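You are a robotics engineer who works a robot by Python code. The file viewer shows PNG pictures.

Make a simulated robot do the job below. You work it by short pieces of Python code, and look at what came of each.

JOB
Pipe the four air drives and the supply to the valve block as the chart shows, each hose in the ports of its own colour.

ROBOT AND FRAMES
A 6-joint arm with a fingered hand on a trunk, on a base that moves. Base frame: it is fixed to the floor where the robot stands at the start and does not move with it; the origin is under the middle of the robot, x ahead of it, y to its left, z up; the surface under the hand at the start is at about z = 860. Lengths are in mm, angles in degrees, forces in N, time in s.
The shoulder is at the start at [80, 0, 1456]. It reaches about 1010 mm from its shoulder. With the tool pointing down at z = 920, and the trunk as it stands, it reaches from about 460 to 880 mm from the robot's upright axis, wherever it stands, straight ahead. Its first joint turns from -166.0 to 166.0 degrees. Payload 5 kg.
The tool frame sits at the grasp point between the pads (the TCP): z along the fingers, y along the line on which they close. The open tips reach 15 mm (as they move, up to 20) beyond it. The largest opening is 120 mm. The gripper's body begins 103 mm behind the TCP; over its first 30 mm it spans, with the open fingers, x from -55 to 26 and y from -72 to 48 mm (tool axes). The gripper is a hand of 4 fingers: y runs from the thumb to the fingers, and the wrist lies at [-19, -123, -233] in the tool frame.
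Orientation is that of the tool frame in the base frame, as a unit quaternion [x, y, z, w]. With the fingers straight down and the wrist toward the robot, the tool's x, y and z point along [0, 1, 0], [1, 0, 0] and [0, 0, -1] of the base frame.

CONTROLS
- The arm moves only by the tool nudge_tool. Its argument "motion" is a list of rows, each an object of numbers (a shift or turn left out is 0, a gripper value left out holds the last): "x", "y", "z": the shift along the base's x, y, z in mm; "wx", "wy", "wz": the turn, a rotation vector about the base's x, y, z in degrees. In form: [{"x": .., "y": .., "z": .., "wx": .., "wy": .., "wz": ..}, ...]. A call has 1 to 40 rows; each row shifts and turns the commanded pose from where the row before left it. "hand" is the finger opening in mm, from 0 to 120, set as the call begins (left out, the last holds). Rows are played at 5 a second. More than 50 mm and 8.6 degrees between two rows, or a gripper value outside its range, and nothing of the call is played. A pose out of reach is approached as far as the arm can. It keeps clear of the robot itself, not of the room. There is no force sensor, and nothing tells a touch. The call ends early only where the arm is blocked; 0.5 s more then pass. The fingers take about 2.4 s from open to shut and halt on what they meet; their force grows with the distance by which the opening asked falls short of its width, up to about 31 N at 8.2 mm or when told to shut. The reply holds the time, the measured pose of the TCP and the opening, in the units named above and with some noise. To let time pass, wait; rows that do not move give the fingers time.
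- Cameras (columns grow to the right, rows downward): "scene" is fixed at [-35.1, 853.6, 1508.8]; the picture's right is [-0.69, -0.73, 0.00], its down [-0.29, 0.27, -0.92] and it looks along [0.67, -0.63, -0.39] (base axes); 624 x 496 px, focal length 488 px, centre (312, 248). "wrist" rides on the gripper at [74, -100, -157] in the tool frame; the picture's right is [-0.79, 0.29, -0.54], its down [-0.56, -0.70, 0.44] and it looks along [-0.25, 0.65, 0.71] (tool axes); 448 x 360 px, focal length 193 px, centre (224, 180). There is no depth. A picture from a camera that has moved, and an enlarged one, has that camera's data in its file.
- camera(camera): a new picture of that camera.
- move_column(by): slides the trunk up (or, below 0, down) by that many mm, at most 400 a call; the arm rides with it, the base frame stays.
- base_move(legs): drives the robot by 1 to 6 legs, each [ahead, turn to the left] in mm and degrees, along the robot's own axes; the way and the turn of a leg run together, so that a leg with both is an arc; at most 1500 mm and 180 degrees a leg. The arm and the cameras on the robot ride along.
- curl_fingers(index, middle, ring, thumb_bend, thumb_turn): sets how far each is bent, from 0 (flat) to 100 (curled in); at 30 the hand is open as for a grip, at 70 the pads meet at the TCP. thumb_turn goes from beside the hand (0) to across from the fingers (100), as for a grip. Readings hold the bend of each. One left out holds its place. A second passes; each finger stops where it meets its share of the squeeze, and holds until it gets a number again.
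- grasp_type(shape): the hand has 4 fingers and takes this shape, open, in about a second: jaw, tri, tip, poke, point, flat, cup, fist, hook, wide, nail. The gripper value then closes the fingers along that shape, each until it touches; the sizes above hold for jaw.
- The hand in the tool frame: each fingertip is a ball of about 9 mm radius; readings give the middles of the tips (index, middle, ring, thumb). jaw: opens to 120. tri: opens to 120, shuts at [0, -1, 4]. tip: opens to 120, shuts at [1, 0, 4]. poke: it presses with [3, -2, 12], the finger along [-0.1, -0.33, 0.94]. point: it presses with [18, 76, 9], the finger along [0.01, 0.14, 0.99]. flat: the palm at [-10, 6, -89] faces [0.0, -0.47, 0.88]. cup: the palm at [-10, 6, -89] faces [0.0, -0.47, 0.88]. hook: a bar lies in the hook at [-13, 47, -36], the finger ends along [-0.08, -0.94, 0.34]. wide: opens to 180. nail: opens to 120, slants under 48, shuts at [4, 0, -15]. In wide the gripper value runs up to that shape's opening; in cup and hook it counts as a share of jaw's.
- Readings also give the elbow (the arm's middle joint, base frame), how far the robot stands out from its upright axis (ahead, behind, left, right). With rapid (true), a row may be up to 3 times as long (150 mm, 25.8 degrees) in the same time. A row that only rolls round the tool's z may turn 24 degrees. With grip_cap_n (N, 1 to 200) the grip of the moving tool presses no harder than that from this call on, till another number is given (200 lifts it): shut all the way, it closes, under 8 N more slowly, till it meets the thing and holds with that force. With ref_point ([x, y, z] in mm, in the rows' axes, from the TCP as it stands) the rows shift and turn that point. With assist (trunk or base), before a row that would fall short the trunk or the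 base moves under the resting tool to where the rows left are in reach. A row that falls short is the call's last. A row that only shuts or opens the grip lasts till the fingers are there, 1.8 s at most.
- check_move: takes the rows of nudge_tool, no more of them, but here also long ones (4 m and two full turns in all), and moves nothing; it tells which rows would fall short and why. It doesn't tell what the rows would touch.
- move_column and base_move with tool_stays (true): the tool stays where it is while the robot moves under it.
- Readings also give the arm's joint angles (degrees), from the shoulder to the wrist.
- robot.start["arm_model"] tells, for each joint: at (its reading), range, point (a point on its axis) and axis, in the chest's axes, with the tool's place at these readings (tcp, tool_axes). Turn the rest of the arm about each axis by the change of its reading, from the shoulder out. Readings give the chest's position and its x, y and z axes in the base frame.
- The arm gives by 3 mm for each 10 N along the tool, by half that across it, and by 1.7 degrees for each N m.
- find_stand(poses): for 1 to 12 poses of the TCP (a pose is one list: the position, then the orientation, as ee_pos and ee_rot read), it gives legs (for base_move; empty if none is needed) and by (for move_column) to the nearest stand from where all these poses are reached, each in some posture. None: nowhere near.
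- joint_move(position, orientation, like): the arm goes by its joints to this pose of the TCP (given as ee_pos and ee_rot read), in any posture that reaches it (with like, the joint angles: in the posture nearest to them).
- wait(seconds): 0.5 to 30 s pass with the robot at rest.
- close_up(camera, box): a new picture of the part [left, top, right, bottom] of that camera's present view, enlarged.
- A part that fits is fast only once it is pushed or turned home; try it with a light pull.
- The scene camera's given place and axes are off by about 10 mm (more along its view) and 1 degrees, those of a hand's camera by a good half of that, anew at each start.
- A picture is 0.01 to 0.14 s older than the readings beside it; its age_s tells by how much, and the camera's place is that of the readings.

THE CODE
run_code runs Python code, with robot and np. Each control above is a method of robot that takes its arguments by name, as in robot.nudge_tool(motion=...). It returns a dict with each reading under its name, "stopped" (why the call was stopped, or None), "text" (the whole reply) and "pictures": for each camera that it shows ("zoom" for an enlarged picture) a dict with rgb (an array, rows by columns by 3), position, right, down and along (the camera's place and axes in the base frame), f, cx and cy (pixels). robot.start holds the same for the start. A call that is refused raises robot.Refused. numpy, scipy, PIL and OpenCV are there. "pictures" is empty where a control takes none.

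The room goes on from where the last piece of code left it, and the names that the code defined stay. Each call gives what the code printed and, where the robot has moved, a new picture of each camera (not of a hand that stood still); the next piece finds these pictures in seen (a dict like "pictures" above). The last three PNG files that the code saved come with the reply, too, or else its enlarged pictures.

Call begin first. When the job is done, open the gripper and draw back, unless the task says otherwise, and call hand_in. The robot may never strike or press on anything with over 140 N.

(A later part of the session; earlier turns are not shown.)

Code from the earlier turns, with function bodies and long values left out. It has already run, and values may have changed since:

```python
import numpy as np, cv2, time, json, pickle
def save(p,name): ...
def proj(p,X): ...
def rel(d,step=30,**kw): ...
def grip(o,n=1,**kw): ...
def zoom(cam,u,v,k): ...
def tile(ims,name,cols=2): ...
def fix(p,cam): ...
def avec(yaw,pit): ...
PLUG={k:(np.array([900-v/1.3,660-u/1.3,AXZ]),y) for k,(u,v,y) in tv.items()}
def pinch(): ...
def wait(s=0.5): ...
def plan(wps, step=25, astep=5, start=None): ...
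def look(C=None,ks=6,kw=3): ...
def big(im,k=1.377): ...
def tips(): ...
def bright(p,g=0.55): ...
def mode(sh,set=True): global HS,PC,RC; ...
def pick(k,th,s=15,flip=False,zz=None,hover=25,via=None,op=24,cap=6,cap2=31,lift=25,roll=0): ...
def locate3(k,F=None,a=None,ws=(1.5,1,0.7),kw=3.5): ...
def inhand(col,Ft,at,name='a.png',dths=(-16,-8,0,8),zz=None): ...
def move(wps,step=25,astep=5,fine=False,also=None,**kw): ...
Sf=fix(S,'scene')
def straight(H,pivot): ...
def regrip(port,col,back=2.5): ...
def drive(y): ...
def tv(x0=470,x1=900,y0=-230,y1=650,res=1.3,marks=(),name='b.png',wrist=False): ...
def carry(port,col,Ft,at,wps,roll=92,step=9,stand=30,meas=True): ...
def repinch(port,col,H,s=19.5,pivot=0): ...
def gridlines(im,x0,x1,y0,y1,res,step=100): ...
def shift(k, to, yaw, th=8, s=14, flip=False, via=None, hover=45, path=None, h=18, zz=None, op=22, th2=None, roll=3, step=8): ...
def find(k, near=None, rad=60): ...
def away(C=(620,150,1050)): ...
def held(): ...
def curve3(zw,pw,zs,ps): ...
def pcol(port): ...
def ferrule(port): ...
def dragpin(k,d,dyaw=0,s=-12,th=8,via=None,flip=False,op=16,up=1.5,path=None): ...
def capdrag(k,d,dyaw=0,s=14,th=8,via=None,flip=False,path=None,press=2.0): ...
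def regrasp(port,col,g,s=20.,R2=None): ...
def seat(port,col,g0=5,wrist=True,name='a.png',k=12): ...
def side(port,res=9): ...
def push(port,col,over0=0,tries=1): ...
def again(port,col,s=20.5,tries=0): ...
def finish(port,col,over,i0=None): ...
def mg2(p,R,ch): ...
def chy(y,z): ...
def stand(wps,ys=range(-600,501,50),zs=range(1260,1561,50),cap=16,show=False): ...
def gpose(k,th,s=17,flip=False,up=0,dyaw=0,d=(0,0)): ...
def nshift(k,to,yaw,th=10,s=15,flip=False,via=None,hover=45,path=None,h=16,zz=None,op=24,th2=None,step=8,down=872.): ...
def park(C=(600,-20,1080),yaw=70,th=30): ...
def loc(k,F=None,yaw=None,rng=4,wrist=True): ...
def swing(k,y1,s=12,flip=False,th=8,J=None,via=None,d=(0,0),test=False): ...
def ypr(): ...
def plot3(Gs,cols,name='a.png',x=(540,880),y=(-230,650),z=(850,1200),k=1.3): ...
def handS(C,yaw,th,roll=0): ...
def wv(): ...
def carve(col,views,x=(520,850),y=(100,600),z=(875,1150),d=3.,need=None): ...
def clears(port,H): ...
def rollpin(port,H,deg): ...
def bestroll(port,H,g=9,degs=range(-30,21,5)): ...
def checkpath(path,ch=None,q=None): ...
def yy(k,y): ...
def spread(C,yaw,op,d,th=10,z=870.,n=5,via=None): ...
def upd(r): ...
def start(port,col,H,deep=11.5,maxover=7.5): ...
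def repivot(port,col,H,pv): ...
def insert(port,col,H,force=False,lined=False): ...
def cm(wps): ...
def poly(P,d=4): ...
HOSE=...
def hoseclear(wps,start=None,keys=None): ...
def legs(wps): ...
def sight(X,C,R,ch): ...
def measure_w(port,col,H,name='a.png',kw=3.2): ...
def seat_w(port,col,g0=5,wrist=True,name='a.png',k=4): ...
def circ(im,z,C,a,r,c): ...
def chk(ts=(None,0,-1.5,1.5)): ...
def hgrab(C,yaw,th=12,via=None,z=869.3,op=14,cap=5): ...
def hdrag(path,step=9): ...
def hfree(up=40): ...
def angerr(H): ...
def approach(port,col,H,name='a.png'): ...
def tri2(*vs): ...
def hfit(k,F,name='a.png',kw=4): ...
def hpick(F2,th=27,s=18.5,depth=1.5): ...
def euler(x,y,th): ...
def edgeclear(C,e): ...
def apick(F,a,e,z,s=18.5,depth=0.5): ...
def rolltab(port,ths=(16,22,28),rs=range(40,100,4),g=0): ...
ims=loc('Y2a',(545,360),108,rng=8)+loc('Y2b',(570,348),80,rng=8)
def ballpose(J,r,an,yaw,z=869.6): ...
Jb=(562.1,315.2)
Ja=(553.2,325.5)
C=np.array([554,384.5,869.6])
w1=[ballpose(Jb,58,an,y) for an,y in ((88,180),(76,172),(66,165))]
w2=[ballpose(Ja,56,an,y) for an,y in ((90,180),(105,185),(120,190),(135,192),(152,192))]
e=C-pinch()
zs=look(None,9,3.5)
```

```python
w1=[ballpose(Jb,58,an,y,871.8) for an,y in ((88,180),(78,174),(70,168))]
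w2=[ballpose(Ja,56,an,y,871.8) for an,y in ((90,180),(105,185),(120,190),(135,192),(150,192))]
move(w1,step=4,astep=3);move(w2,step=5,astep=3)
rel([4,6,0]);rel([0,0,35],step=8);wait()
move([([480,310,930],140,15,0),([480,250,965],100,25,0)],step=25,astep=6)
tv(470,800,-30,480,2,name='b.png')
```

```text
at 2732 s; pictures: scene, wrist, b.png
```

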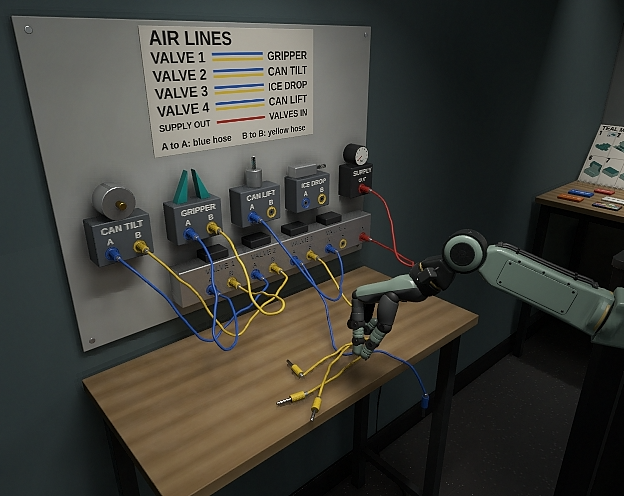

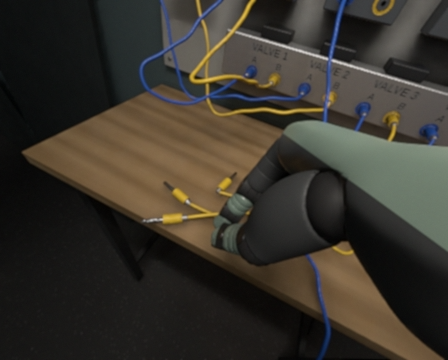

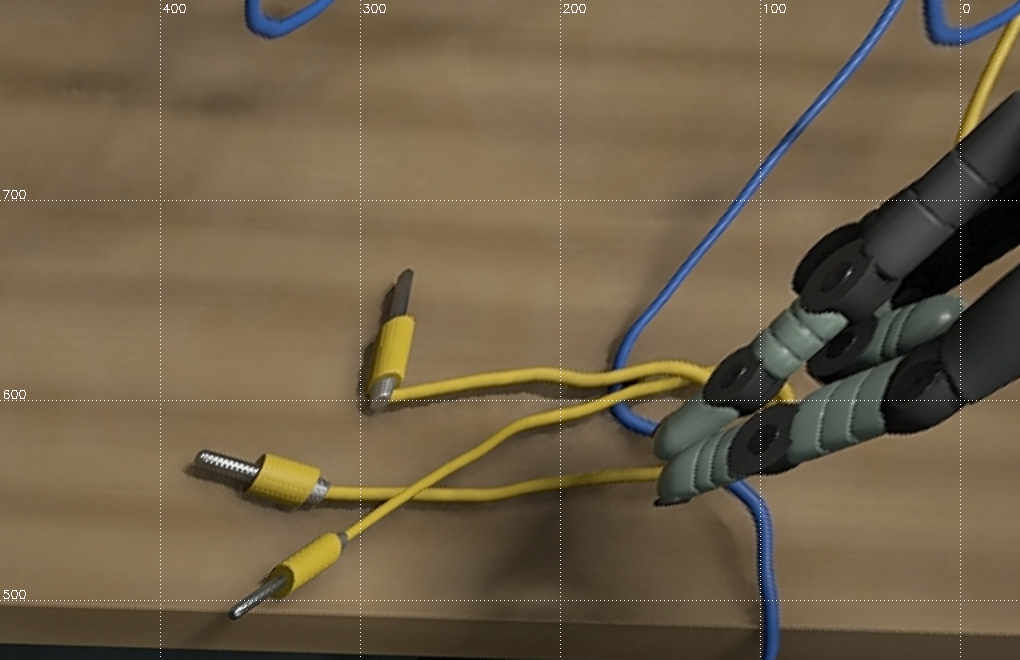

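```python
ims=loc('Y2a',(510,342),130,rng=8)+loc('Y2b',(563,355),72,rng=8)
capdrag('Y2b',(38,-6),-15,s=12,via=[([530,310,935],80,10,0)])
move([([480,240,965],100,25,0)],step=25,astep=6)
tv(470,800,-30,480,2,name='b.png')
```

```text
Y2a [507.4 341.9 866.9] [124.4   0.6] {'n': [75, 104], 'N': [79, 105], 'med': [0.13, 0.12], 'reg': 0.79}
Y2b [561.9 355.5 866.5] [73.7 -0.6] {'n': [98, 89], 'N': [99, 90], 'med': [0.09, 0.12], 'reg': 0.79}
drag err [2.3 1.3 2. ] open 7.6 idx [2.1, 12.2, 5.0] thumb [0.1, -12.9, 2.8]
at 2751 s; pictures: scene, wrist, b.png
```

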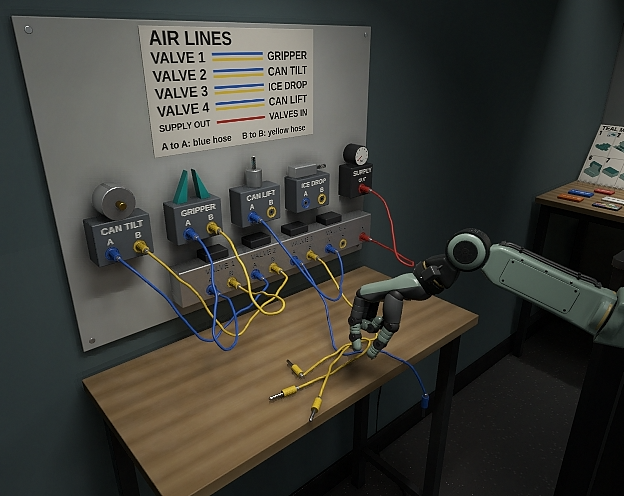

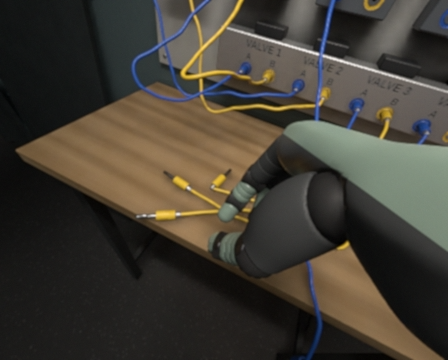

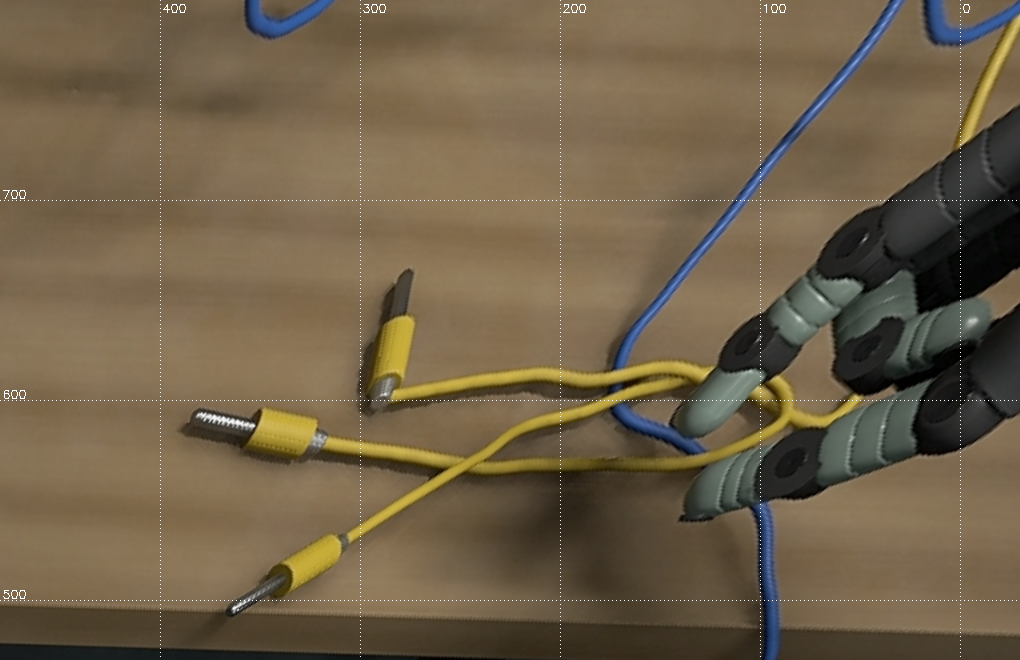

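```python
mode('nail')
ims=loc('Y2a')
legs([gpose('Y2a',30,up=40),gpose('Y2a',30)])
print(stand([gpose('Y2a',30,up=40),gpose('Y2a',30),([450,380,1000],110,30,0),([420,380,1150],90,35,0)],show=True))
Ft,at=pick('Y2a',30,s=18.5,op=22,lift=20,zz=868.6,hover=40)
Ft,at=inhand('Y',Ft,at,dths=(-8,0,8))
```

```text
Y2a [506.9 343.4 867.3] [121.2  -0.4] {'n': [85, 98], 'N': [85, 98], 'med': [0.12, 0.11], 'reg': 0.8}
[516. 329. 910.] (np.float64(121.169402459928), 30, 0) {'Y1': 55, 'B2': 161, 'R': 204, 'Y4': 112, 'B1': 101, 'B3': 105}
[516. 329. 870.] (np.float64(121.169402459928), 30, 0) {'Y1': 72, 'B2': 164, 'R': 198, 'Y4': 111, 'B1': 109, 'B3': 124}
[(-500, 1260, 4), (-450, 1260, 25), (-400, 1360, 27), (-350, 1410, 27), (-300, 1460, 29), (-250, 1510, 31), (-200, 1510, 31), (-150, 1560, 28), (-100, 1560, 21), (-50, 1560, 16), (0, 1560, 11), (50, 1560, 7), (100, 1560, 4), (150, 1560, 3), (200, 1560, 3), (250, 1560, 4), (-54, 1560, 16)]
(-55, 1560, 16.7)
pick err [1.1 0.6 3.6] open 7.9 idx [4.8, 10.0, -15.1] thumb [2.0, -16.7, -17.6]
open 5.2 idx [4.6, 11.0, -14.3] thumb [1.8, -15.9, -16.3]
F [507.8 343.5 885.5] dir [124.4   4.9] th/side [24.9 -5.9] grip s -17.5 off [-1.7  1.3  3.9] [39, 78] [46, 86]
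at 2764 s; pictures: scene, wrist, a.png
```

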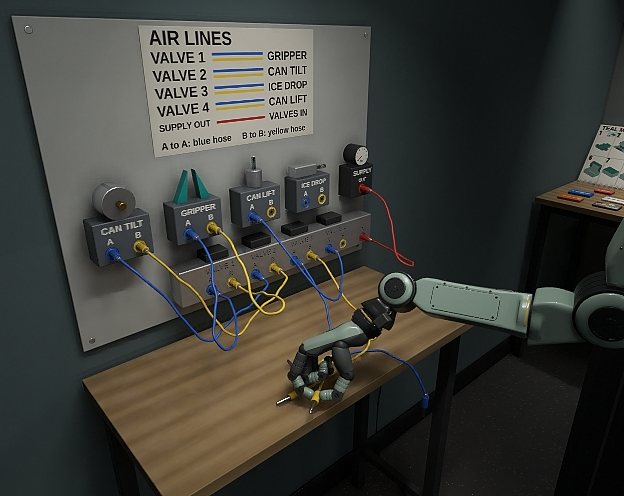

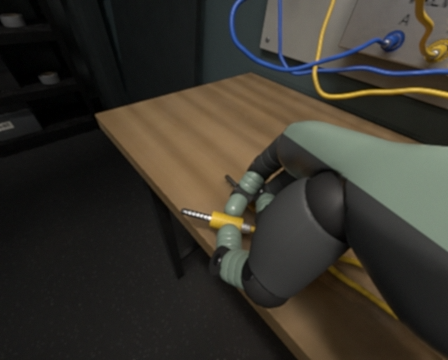

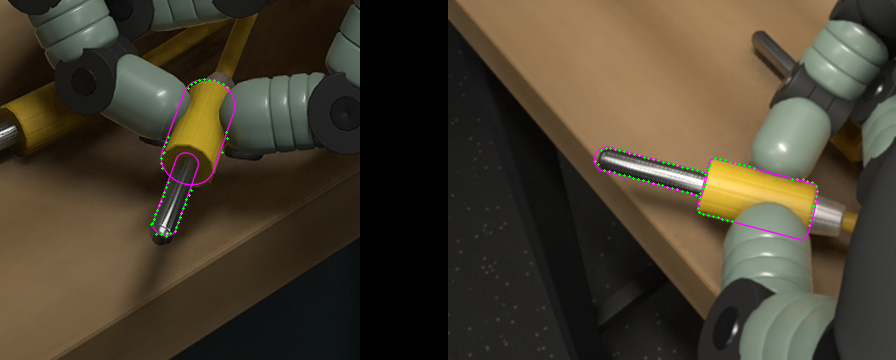

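```python
move([([480,370,930],115,30,0),([455,420,990],105,30,0)],step=8,astep=3);tips()
z=zoom('scene',*proj(Sf,[560,280,900]),3);save(bright(z,0.8),'a.png')
```

```text
open 5.2 idx [4.6, 11.0, -14.3] thumb [1.8, -15.9, -16.3]
at 2770 s; pictures: scene, wrist, a.png
```

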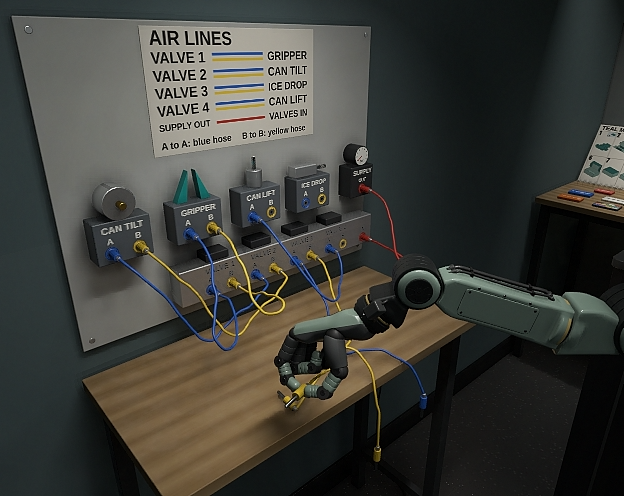

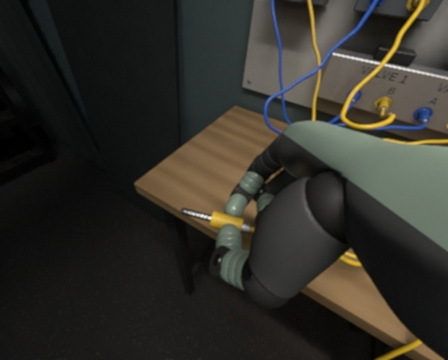

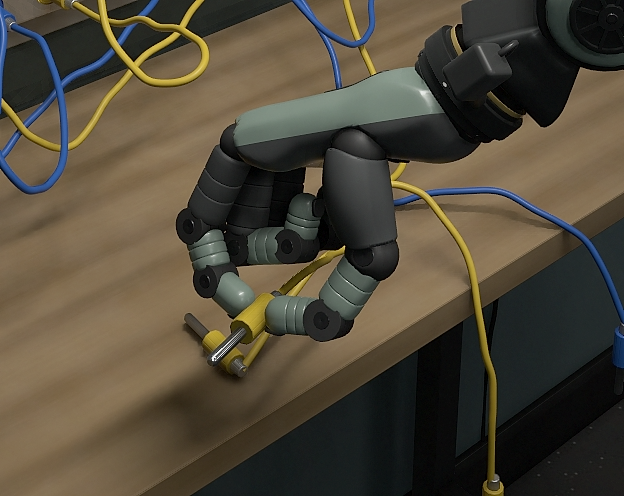

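```python
move([([440,330,1080],95,32,0)],step=8,astep=3);tips()
z=zoom('scene',*proj(Sf,[540,240,900]),3);save(bright(z,0.8),'a.png')
```

```text
open 5.2 idx [4.6, 11.0, -14.3] thumb [1.8, -15.9, -16.3]
at 2776 s; pictures: scene, wrist, a.png
```

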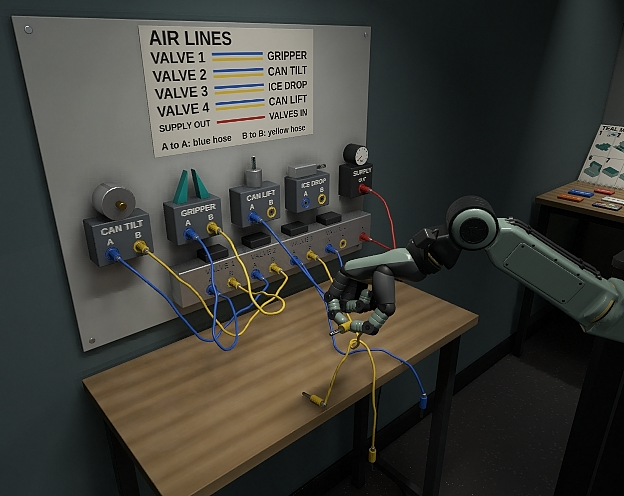

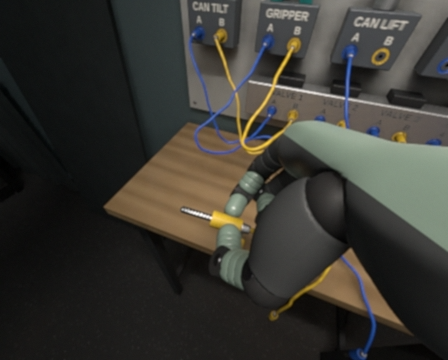

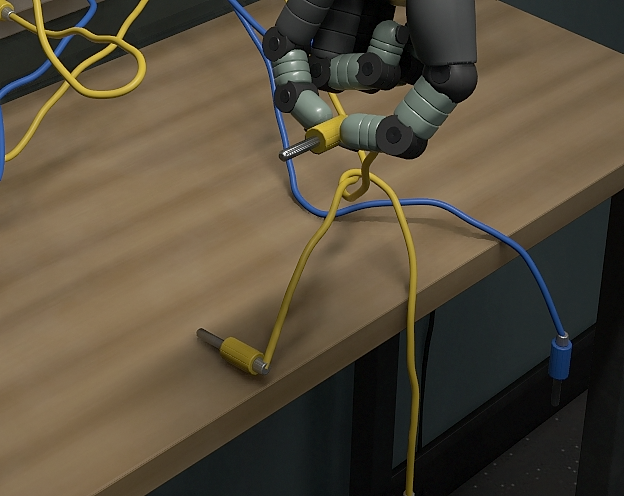

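```python
move([([420,330,1130],90,34,0)],step=8,astep=3);tips()
z=zoom('scene',*proj(Sf,[540,240,900]),3);z2=zoom('scene',355,340,9);tile([bright(z,0.8),bright(z2,0.8)],'a.png')
```

```text
open 3.1 idx [4.9, 10.3, -13.9] thumb [1.0, -15.0, -15.5]
at 2779 s; pictures: scene, wrist, a.png
```

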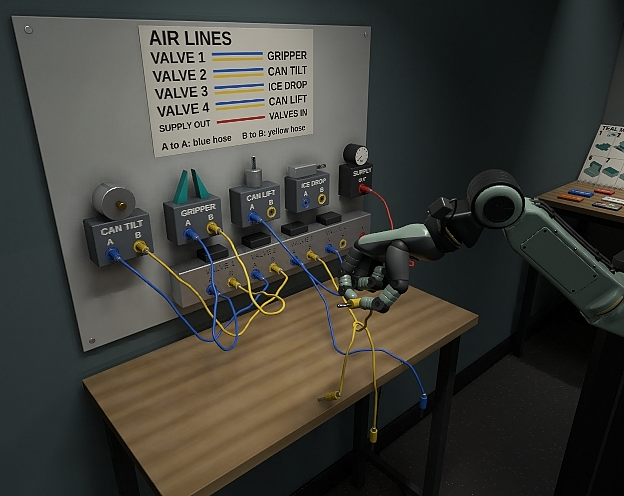

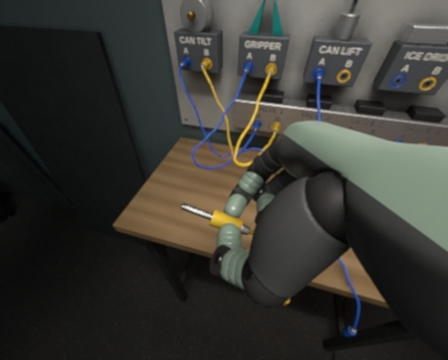

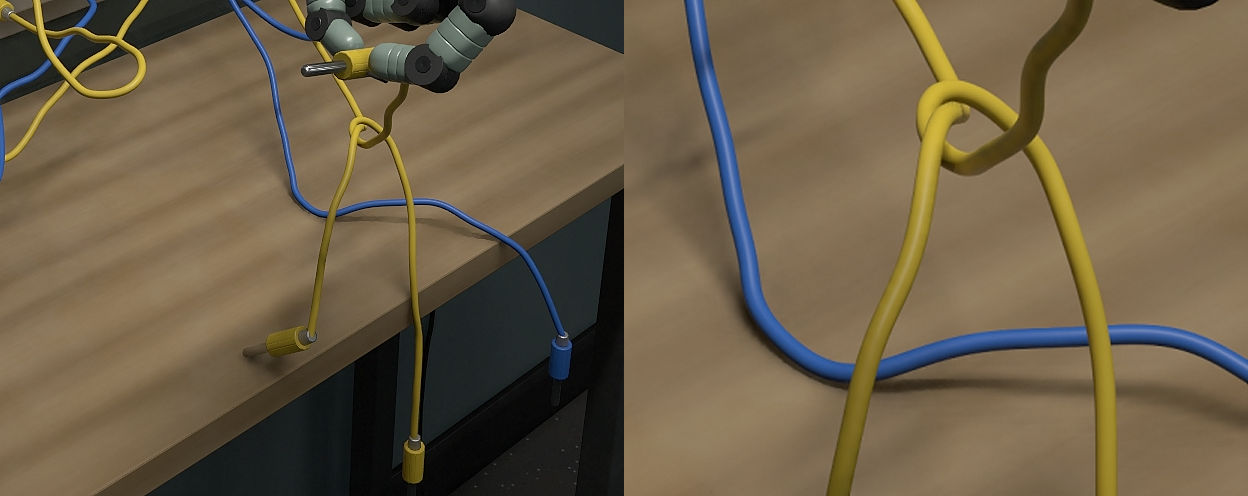

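```python
move([([445,350,1060],95,32,0),([475,410,970],100,30,0),([505,440,920],100,28,0)],step=8,astep=3);tips()
z=zoom('scene',*proj(Sf,[540,300,880]),3);save(bright(z,0.8),'a.png')
```

```text
open 3.8 idx [4.9, 10.3, -13.9] thumb [1.5, -16.5, -15.8]
at 2788 s; pictures: scene, wrist, a.png
```

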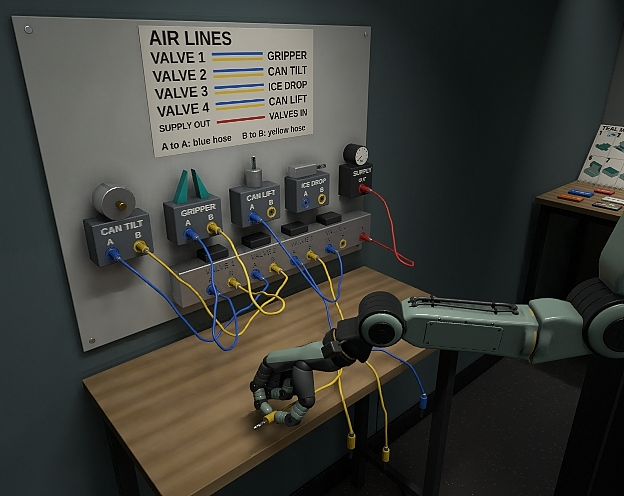

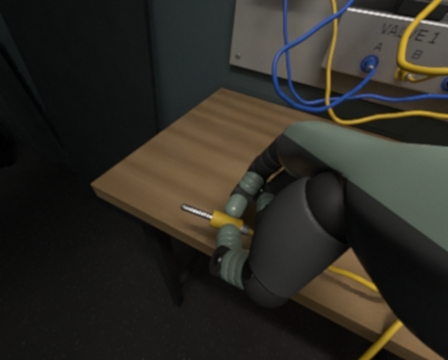

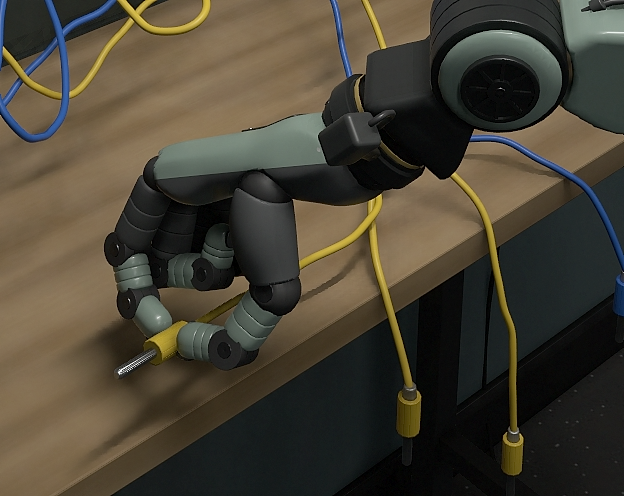

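```python
move([([545,440,905],95,26,0),([548,440,885],95,25,0)],step=8,astep=3)
rel([0,0,872.5-pinch()[2]],step=4);wait();grip(26,3);rel([0,0,35],step=8);wait()
move([([480,380,960],100,25,0),([440,170,980],100,25,0),([430,60,990],100,25,0)],step=25,astep=6)
W=wv();z1=fix(zoom('wrist',*proj(W,[550,230,868]),3),'wrist');z2=fix(zoom('scene',*proj(Sf,[550,230,868]),5),'scene')
tile([big(bright(z1,0.9)),bright(z2,0.9)],'a.png')
tv(440,800,-30,520,2,name='b.png')
```

```text
at 2802 s; pictures: scene, wrist, a.png, b.png
```

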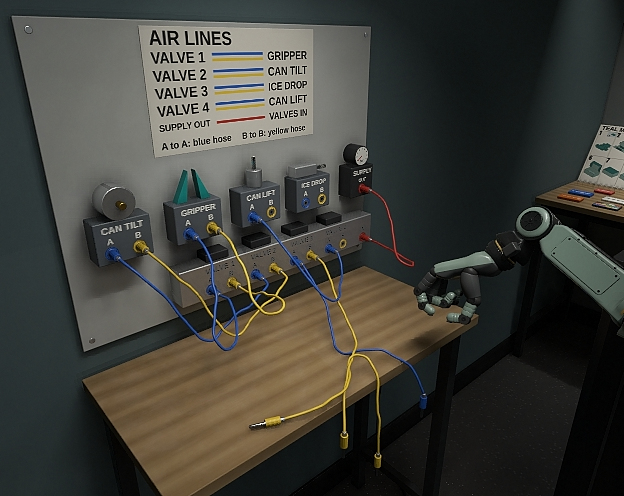

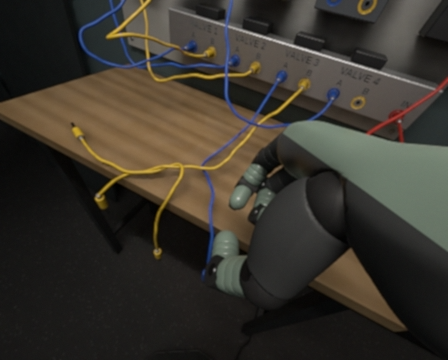

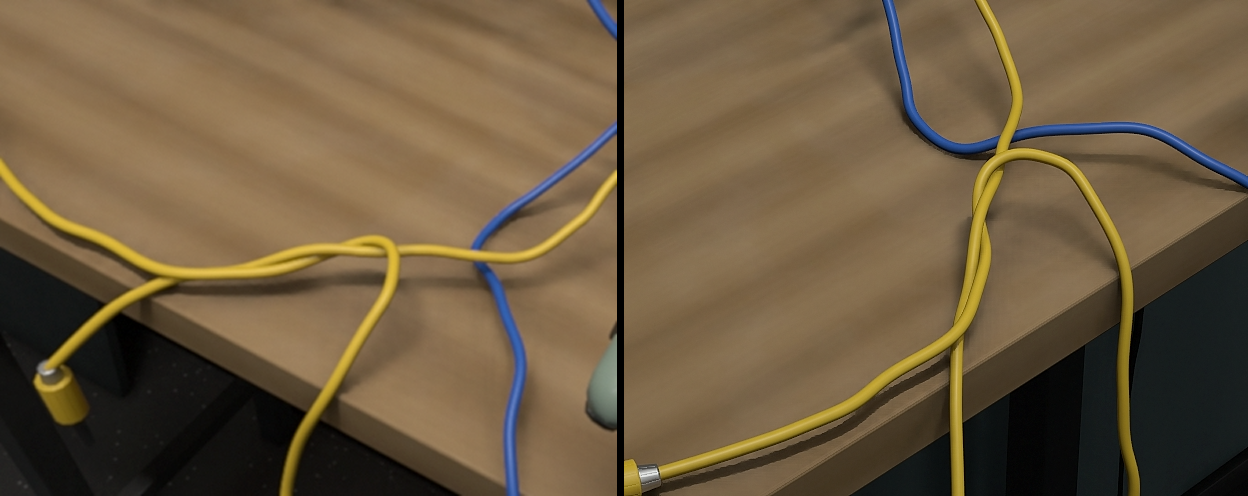

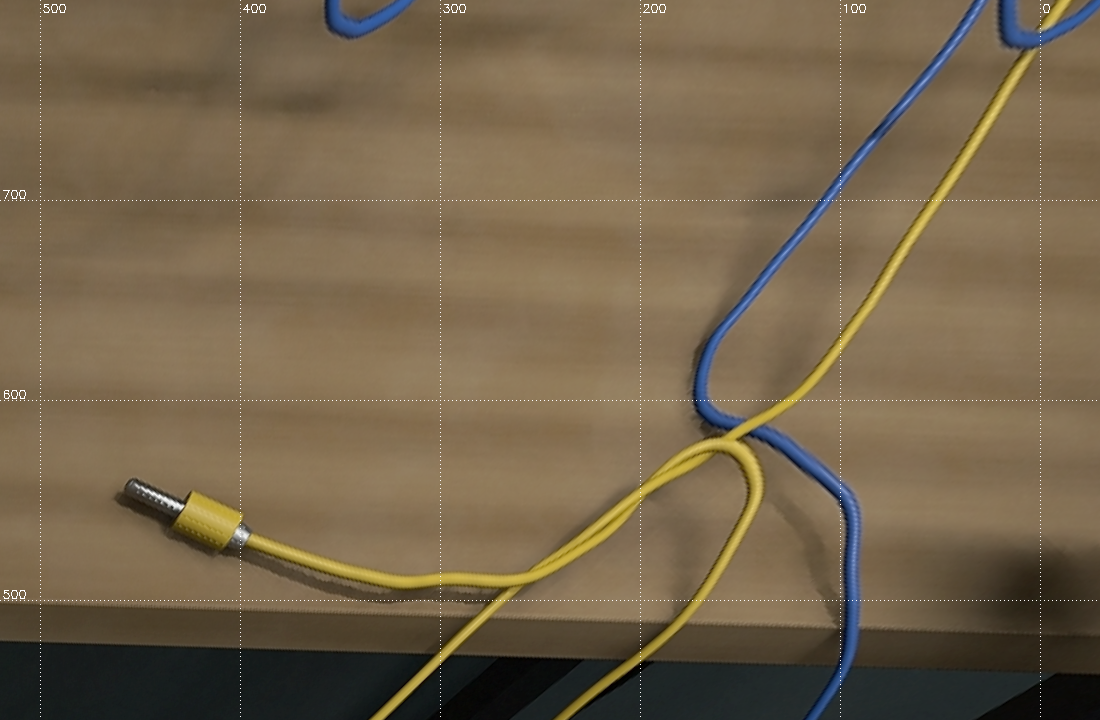

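```python
wps=[([540,415,910],62,30,0),([540,415,870],62,30,0),([430,400,890],120,28,0),([340,500,890],128,28,0),([250,620,900],128,28,0)]
print(stand(wps,show=True));print(stand(wps[:3],show=True))
move([([470,280,970],85,28,0)],step=30,astep=6)
drive(0)
ims=loc('Y2a',(548,432),60,rng=8);tile(ims,'a.png')
legs([gpose('Y2a',30,up=40),gpose('Y2a',30)])
```

```text
[(-300, 1260, 24), (-250, 1310, 32), (-200, 1410, 37), (-150, 1410, 40), (-100, 1460, 45), (-50, 1510, 48), (0, 1510, 48), (50, 1560, 51), (100, 1560, 50), (150, 1560, 47), (200, 1560, 37), (250, 1510, 23), (300, 1410, 9), (-56, 1510, 47)]
(-56, 1510, 47.9)
[(-350, 1260, 7), (-300, 1260, 30), (-250, 1310, 32), (-200, 1410, 37), (-150, 1410, 40), (-100, 1460, 45), (-50, 1510, 48), (0, 1510, 48), (50, 1560, 51), (100, 1560, 53), (150, 1560, 52), (200, 1510, 37), (250, 1460, 23), (300, 1410, 9), (-56, 1510, 47)]
(-56, 1510, 47.9)
base [83.1, -3.7, 1520.2] 86.5 None
Y2a [539.9 434.1 867. ] [65.  -1.1] {'n': [35, 87], 'N': [36, 87], 'med': [0.13, 0.08], 'reg': 0.58}
[533. 419. 910.] (np.float64(64.97905548809716), 30, 0) {'Y1': 57, 'B2': 149, 'R': 269, 'Y4': 128, 'B1': 74, 'B3': 156}
[533. 419. 870.] (np.float64(64.97905548809716), 30, 0) {'Y1': 81, 'B2': 152, 'R': 387, 'Y4': 128, 'B1': 79, 'B3': 205}
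at 2807 s; pictures: scene, wrist, a.png
```

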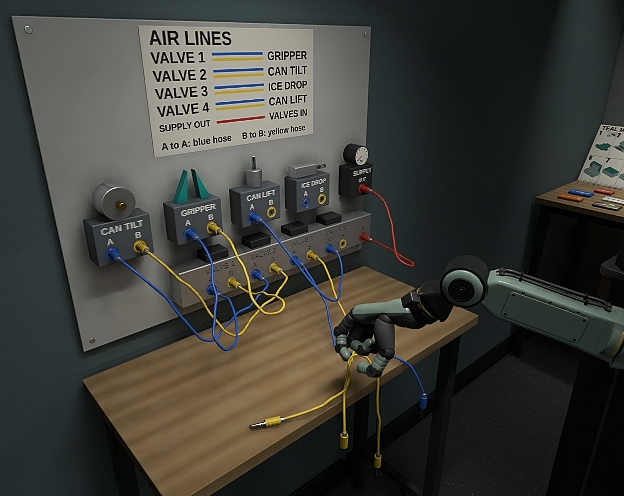

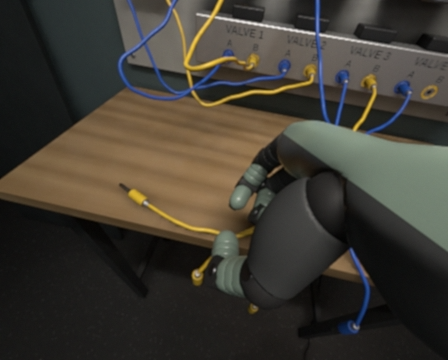

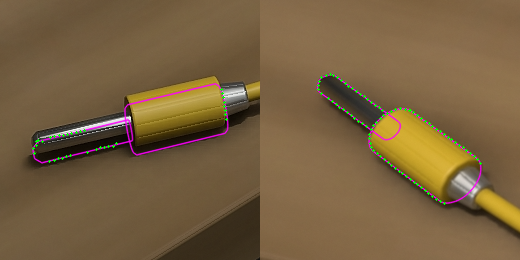

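```python
move([([505,370,930],70,28,0)],step=25,astep=6)
F,a,ims=locate3('Y2a',F=[541,433,869]);tile(ims,'a.png')
```

```text
Y2a [542.7 432.6 867.7] [64.8 -1. ] centre [536.6 419.8 868. ] {'n': [103, 95], 'N': [106, 96], 'med': [0.1, 0.1]}
at 2809 s; pictures: scene, wrist, a.png
```

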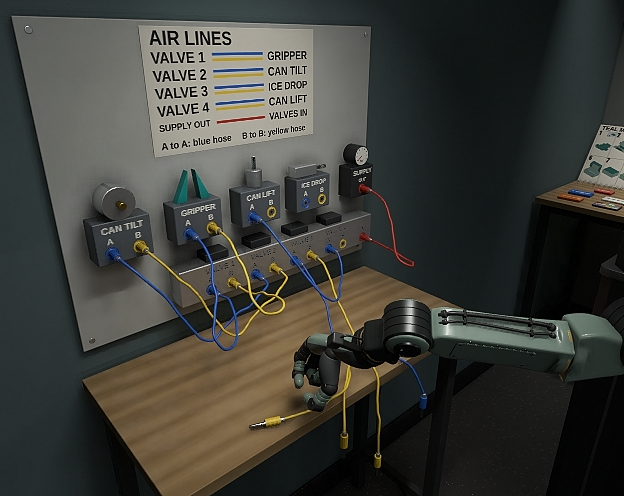

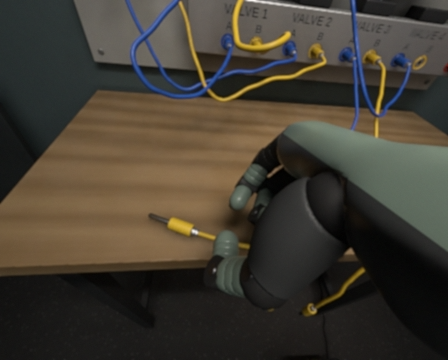

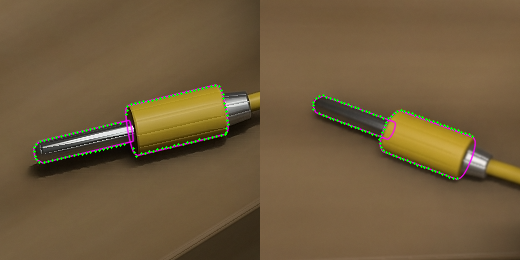

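```python
rolltab('V4B',ths=(12,16,22,28),rs=range(18,50,3))
Ft,at=pick('Y2a',29,s=18,op=22,lift=18,zz=868.0,hover=30)
Ft,at=inhand('Y',Ft,at,dths=(-8,0,8),name=None)
move([([490,418,893],95,27,0),([440,400,890],122,26,0)],step=8,astep=3);tips()
z=zoom('scene',*proj(Sf,[500,280,850]),3);save(bright(z,0.8),'a.png')
```

```text
12 [(18, -19), (21, -9), (24, -1), (27, 3), (30, 3), (33, 3), (36, -1), (39, -10), (42, -20), (45, -30), (48, -39)]
16 [(18, -18), (21, -8), (24, 0), (27, 4), (30, 11), (33, 7), (36, -2), (39, -12), (42, -22), (45, -32), (48, -34)]
22 [(18, -16), (21, -7), (24, 1), (27, 5), (30, 12), (33, 5), (36, -4), (39, -13), (42, -17), (45, -17), (48, -17)]
28 [(18, 0), (21, 2), (24, 9), (27, 15), (30, 20), (33, 11), (36, 4), (39, 0), (42, 0), (45, 0), (48, 0)]
pick err [-0.2 -0.   1.2] open 9.5 idx [5.0, 11.0, -14.6] thumb [4.1, -17.5, -16.5]
open 7.1 idx [5.1, 11.6, -14.6] thumb [4.0, -16.4, -16.9]
F [543.2 430.6 883.6] dir [67.6  3. ] th/side [26.1 -5.6] grip s -16.7 off [-0.8  2.7  2.2] [74, 83] [75, 85]
open 7.0 idx [5.1, 11.6, -14.6] thumb [4.3, -16.8, -16.8]
at 2824 s; pictures: scene, wrist, a.png
```

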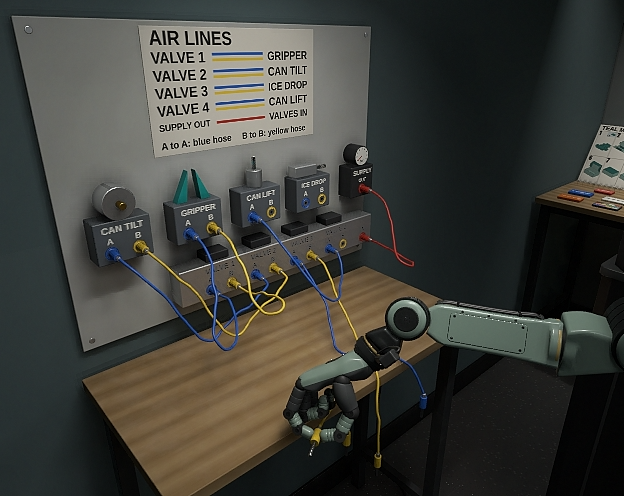

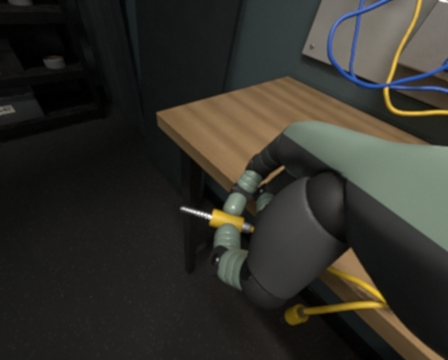

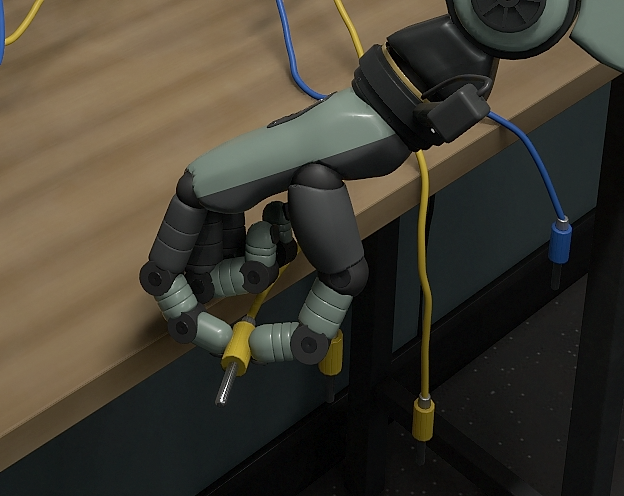

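```python
move([([360,455,885],132,25,0)],step=6,astep=3);tips()
z=zoom('scene',*proj(Sf,[480,300,850]),3);save(bright(z,0.8),'a.png')
```

```text
open 7.0 idx [5.1, 11.6, -14.6] thumb [4.3, -16.8, -16.8]
at 2829 s; pictures: scene, wrist, a.png
```

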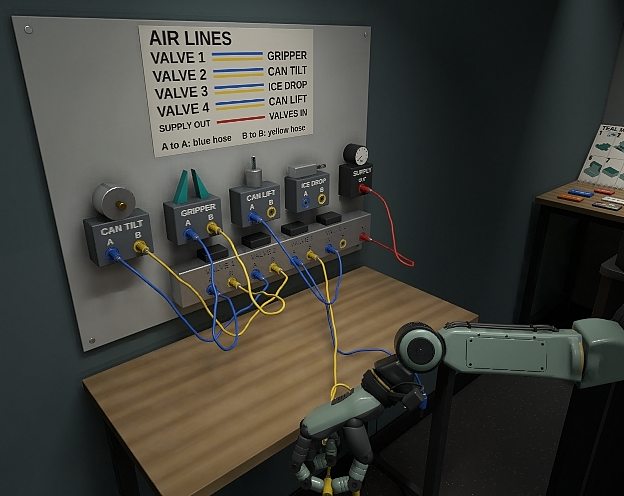

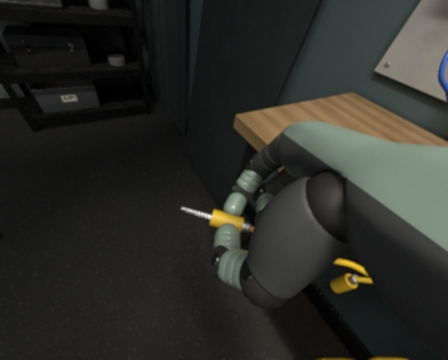

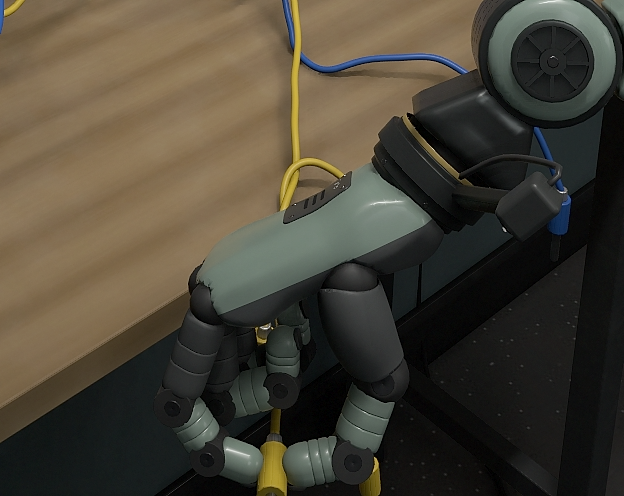

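```python
print(checkpath(plan([([280,430,880],145,25,0)])))
move([([285,430,880],145,25,0)],step=6,astep=3);tips()
z=zoom('scene',*proj(Sf,[460,300,850]),3.5);save(bright(z,0.8),'a.png')
```

```text
{'m': 45.0, 'j': 3.6, 'cz': 82, 'cx': 421, 'q': array([ 44.2, -14. , 102. ,  32.2, -54.9, -12.4])}
open 6.2 idx [5.4, 10.6, -14.0] thumb [4.6, -16.4, -16.8]
at 2835 s; pictures: scene, wrist, a.png
```

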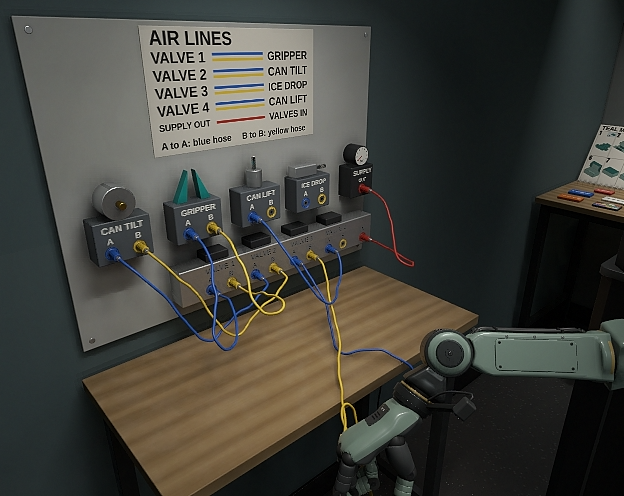

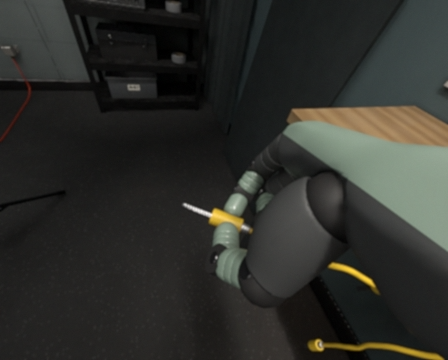

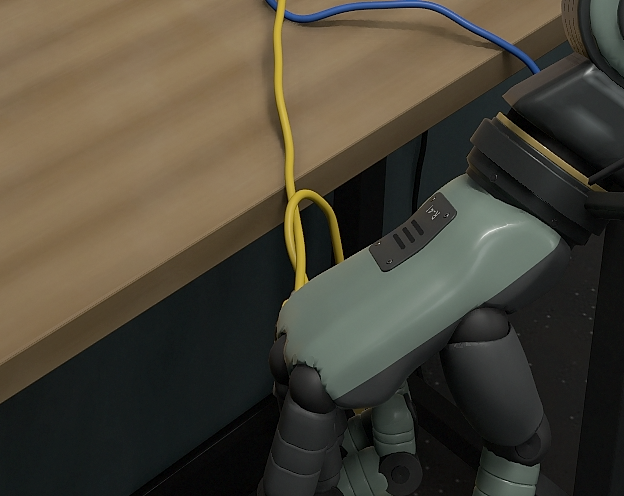

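```python
print(checkpath(plan([([200,410,885],155,25,0)])),cm([([200,410,885],155,25,0)]))
move([([205,412,885],155,25,0)],step=5,astep=3);tips()
z=zoom('scene',*proj(Sf,[440,290,850]),3.5);save(bright(z,0.8),'a.png')
```

```text
{'m': 39.3, 'j': 1.9, 'cz': 139, 'cx': 490, 'q': array([ 38.4, -20.6, 107.7,  34.8, -56.6, -17.2])} would fall short: row 2 (row 2: the arm would meet the robot's body; short by 37.0 mm and 4.0 degrees; the last pose is in reach with the trunk moved by -200.0 mm; with assist the robot looks for a place from which the rows are in reach)
SHORT: ["out of reach, approached as far as the arm can: row 13 (row 13: the arm would meet the robot's body; short by 4.0 mm and 1.0 degrees)"]
Traceback (most recent call last):
  File "code301", line 2, in <module>
    move([([205,412,885],155,25,0)],step=5,astep=3);tips()
    ~~~~^^^^^^^^^^^^^^^^^^^^^^^^^^^^^^^^^^^^^^^^^^^
Stop: t: 2838.0
ee_pos: [229.6, 422.8, 866.8]
ee_rot: [0.262, 0.941, 0.068, -0.204]
opening: 6.7
shape: nail
bend: [75.0, 100.0, 100.0, 48.0, 100.0]
fingertips: [[5.1, 9.6, -14.7], [-11.1, -2.1, -70.7], [-32.2, -4.8, -77.5], [2.0, -16.8, -16.5]]
joint angles: [41.2, -18.1, 0.0, 105.7, 34.1, -56.4, -16.3]
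elbow: [28.0, 12.0, 1121.6]
out of reach, approached as far as the arm can: row 13 (row 13: the arm would meet the robot's body; short by 4.0 mm and 1.0 degrees)
joints allow a turn about the tool's z of: [0.0, -120.0]
trunk travel left (down, up): [-799.0, 41.0]
robot x, y, heading: [84.7, -5.3, 86.5]
stands out: [487.0, 296.0, 338.0, 338.0]
chest position: [83.2, -3.4, 1519.8]
chest axes: [[0.0608, 0.9982, -0.0001], [-0.9982, 0.0608, 0.0002], [0.0002, 0.0, 1.0]]
at 2838 s; pictures: scene, wrist
```

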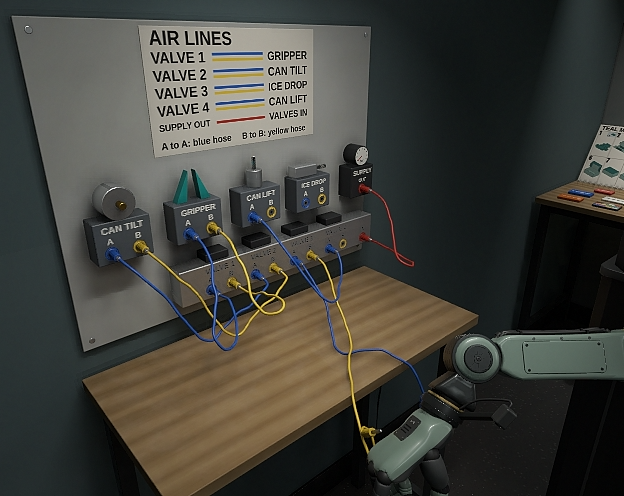

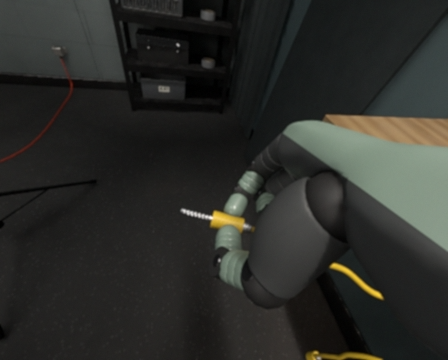

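```python
wait();z=zoom('scene',372,440,9);z2=zoom('scene',350,390,3);tile([bright(z2,0.8),bright(z,0.8)],'a.png');tips()
```

```text
open 6.6 idx [5.1, 9.6, -14.7] thumb [2.5, -17.2, -16.2]
at 2841 s; pictures: scene, wrist, a.png
```

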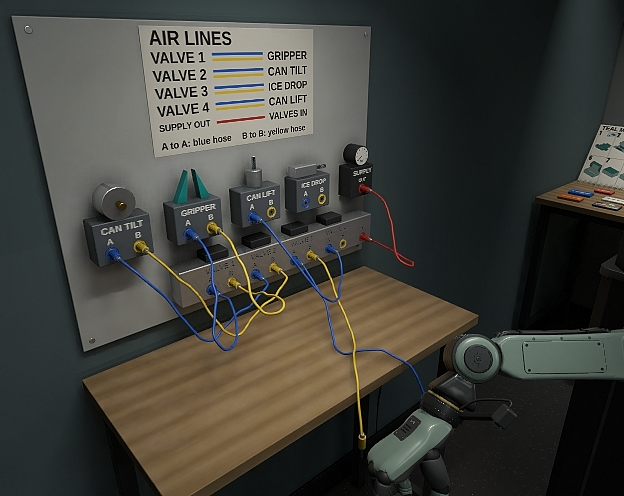

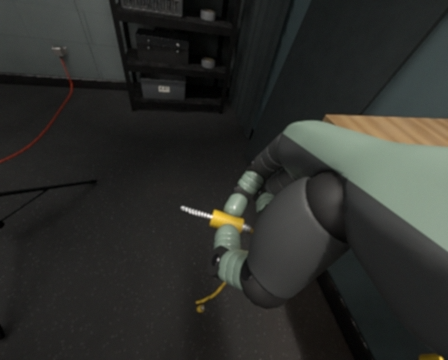

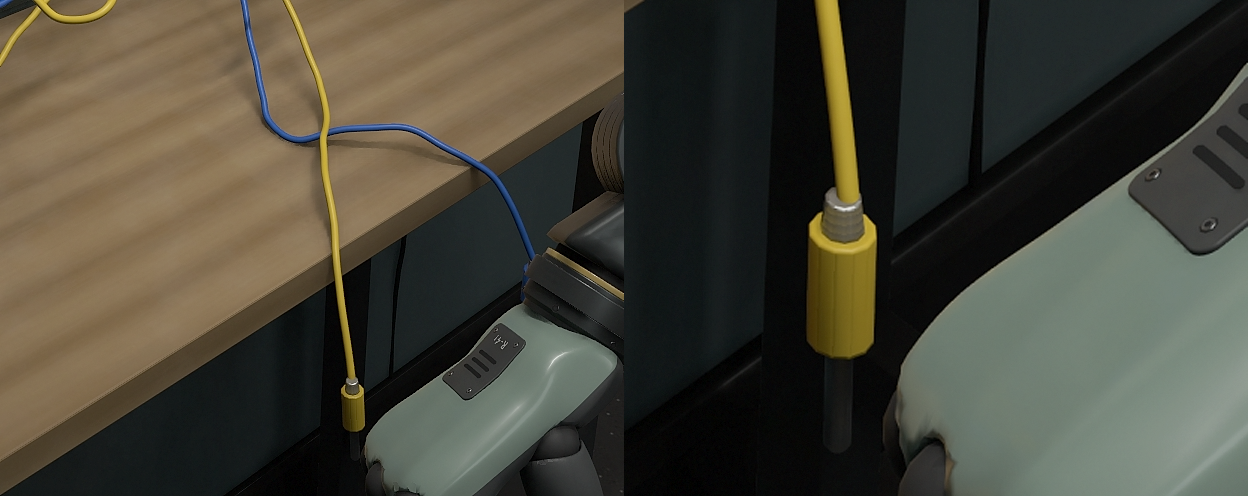

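```python
wps=[([320,420,950],130,28,0),([345,330,1060],95,30,0)]
print(cm(wps))
move(wps,step=9,astep=3);tips()
drive(-300)
wps=[([350,120,1070],80,30,0),([380,-50,1080],65,30,0)]
print(checkpath(plan(wps)),cm(wps))
move(wps,step=9,astep=3);tips();wait(1)
Ft,at=inhand('Y',Ft,at,dths=(-16,-8,0))
```

```text
would fall short: row 5, 6, 7, 8 (row 5: the arm would meet the robot's body; short by 18.0 mm and 5.0 degrees; no clear posture reaches the last pose from here; it does with the base 100.0 mm ahead and 0.0 to the left; it does with the tool turned by [-1.0, 13.0, 8.0] degrees about the base axes; with assist the robot looks for a place from which the rows are in reach)
SHORT: ["out of reach, approached as far as the arm can: row 19 (row 19: the arm would meet the robot's body; short by 9.0 mm and 2.0 degrees)"]
Traceback (most recent call last):
  File "code303", line 3, in <module>
    move(wps,step=9,astep=3);tips()
    ~~~~^^^^^^^^^^^^^^^^^^^^
Stop: t: 2847.5
ee_pos: [328.8, 398.9, 966.9]
ee_rot: [0.503, 0.827, 0.136, -0.21]
opening: 6.6
shape: nail
bend: [75.0, 100.0, 100.0, 48.0, 100.0]
fingertips: [[5.3, 9.5, -13.8], [-11.1, -2.1, -70.7], [-32.2, -4.8, -77.5], [3.9, -16.8, -16.0]]
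joint angles: [47.9, -19.4, 0.0, 122.1, 17.3, -59.5, 18.2]
elbow: [10.7, 12.2, 1125.1]
out of reach, approached as far as the arm can: row 19 (row 19: the arm would meet the robot's body; short by 9.0 mm and 2.0 degrees)
joints allow a turn about the tool's z of: [0.0, -120.0]
trunk travel left (down, up): [-799.0, 41.0]
robot x, y, heading: [84.7, -5.3, 86.5]
stands out: [447.0, 296.0, 338.0, 338.0]
chest position: [83.1, -3.4, 1519.8]
chest axes: [[0.0608, 0.9982, -0.0001], [-0.9982, 0.0608, 0.0001], [0.0001, 0.0001, 1.0]]
at 2848 s; pictures: scene, wrist
```

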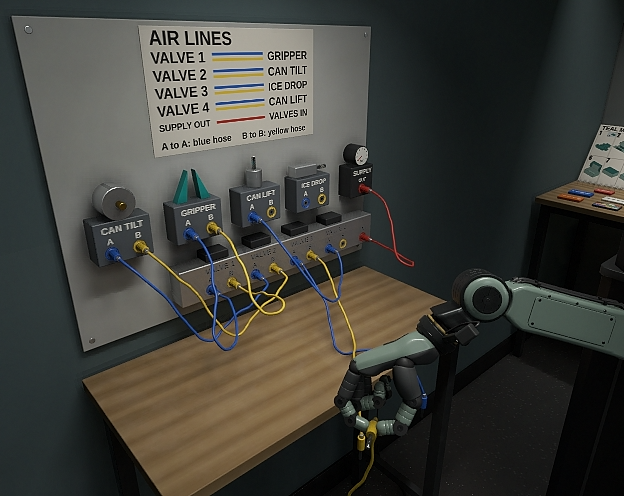

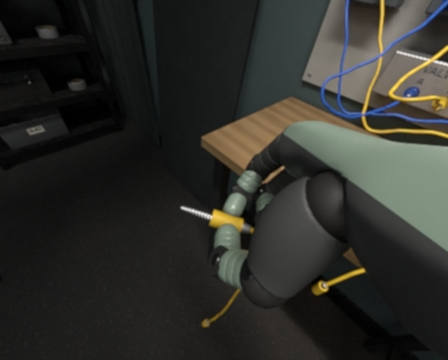

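```python
wait();drive(-250)
wps=[([350,330,1060],95,30,0)];print(cm(wps));move(wps,step=9,astep=3);tips()
drive(-450)
wps=[([355,120,1070],80,30,0),([390,-50,1080],65,30,0)]
print(checkpath(plan(wps)),cm(wps))
```

```text
base [68.4, -246.0, 1519.5] 86.7 None
every row is in reach
open 5.9 idx [6.2, 10.4, -14.9] thumb [2.9, -15.3, -17.0]
base [55.6, -450.8, 1519.6] 86.5 None
{'m': 20.1, 'j': 5.2, 'cz': 212, 'cx': 390, 'q': array([ 27.9,  -5.5, 126.9, -36. , -89.2,  86.6])} every row is in reach
at 2866 s; pictures: scene, wrist
```

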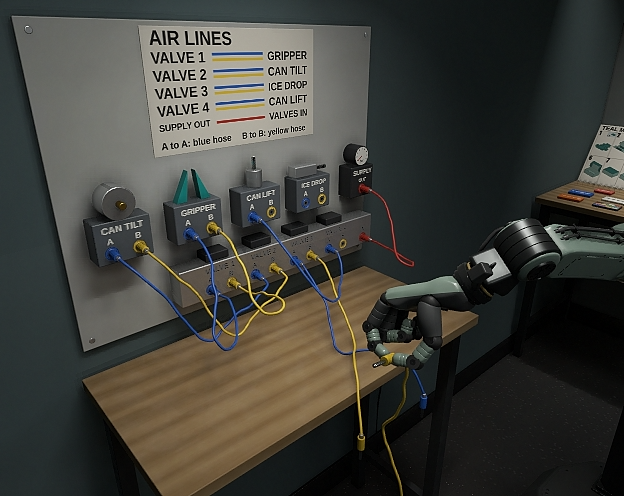

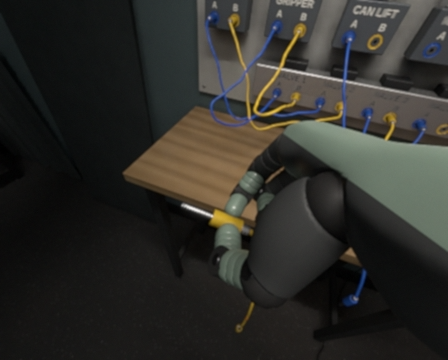

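```python
move(wps,step=9,astep=3);tips();wait(1)
Ft,at=inhand('Y',Ft,at,dths=(-24,-16,-8,0))
```

```text
open 6.4 idx [4.5, 9.5, -13.8] thumb [2.9, -15.3, -17.0]
F [ 395.4  -33.9 1077.9] dir [64.7 15.2] th/side [14.7 -2.9] grip s -17.1 off [-1.  -0.7  3.8] [32, 71] [34, 75]
at 2878 s; pictures: scene, wrist, a.png
```

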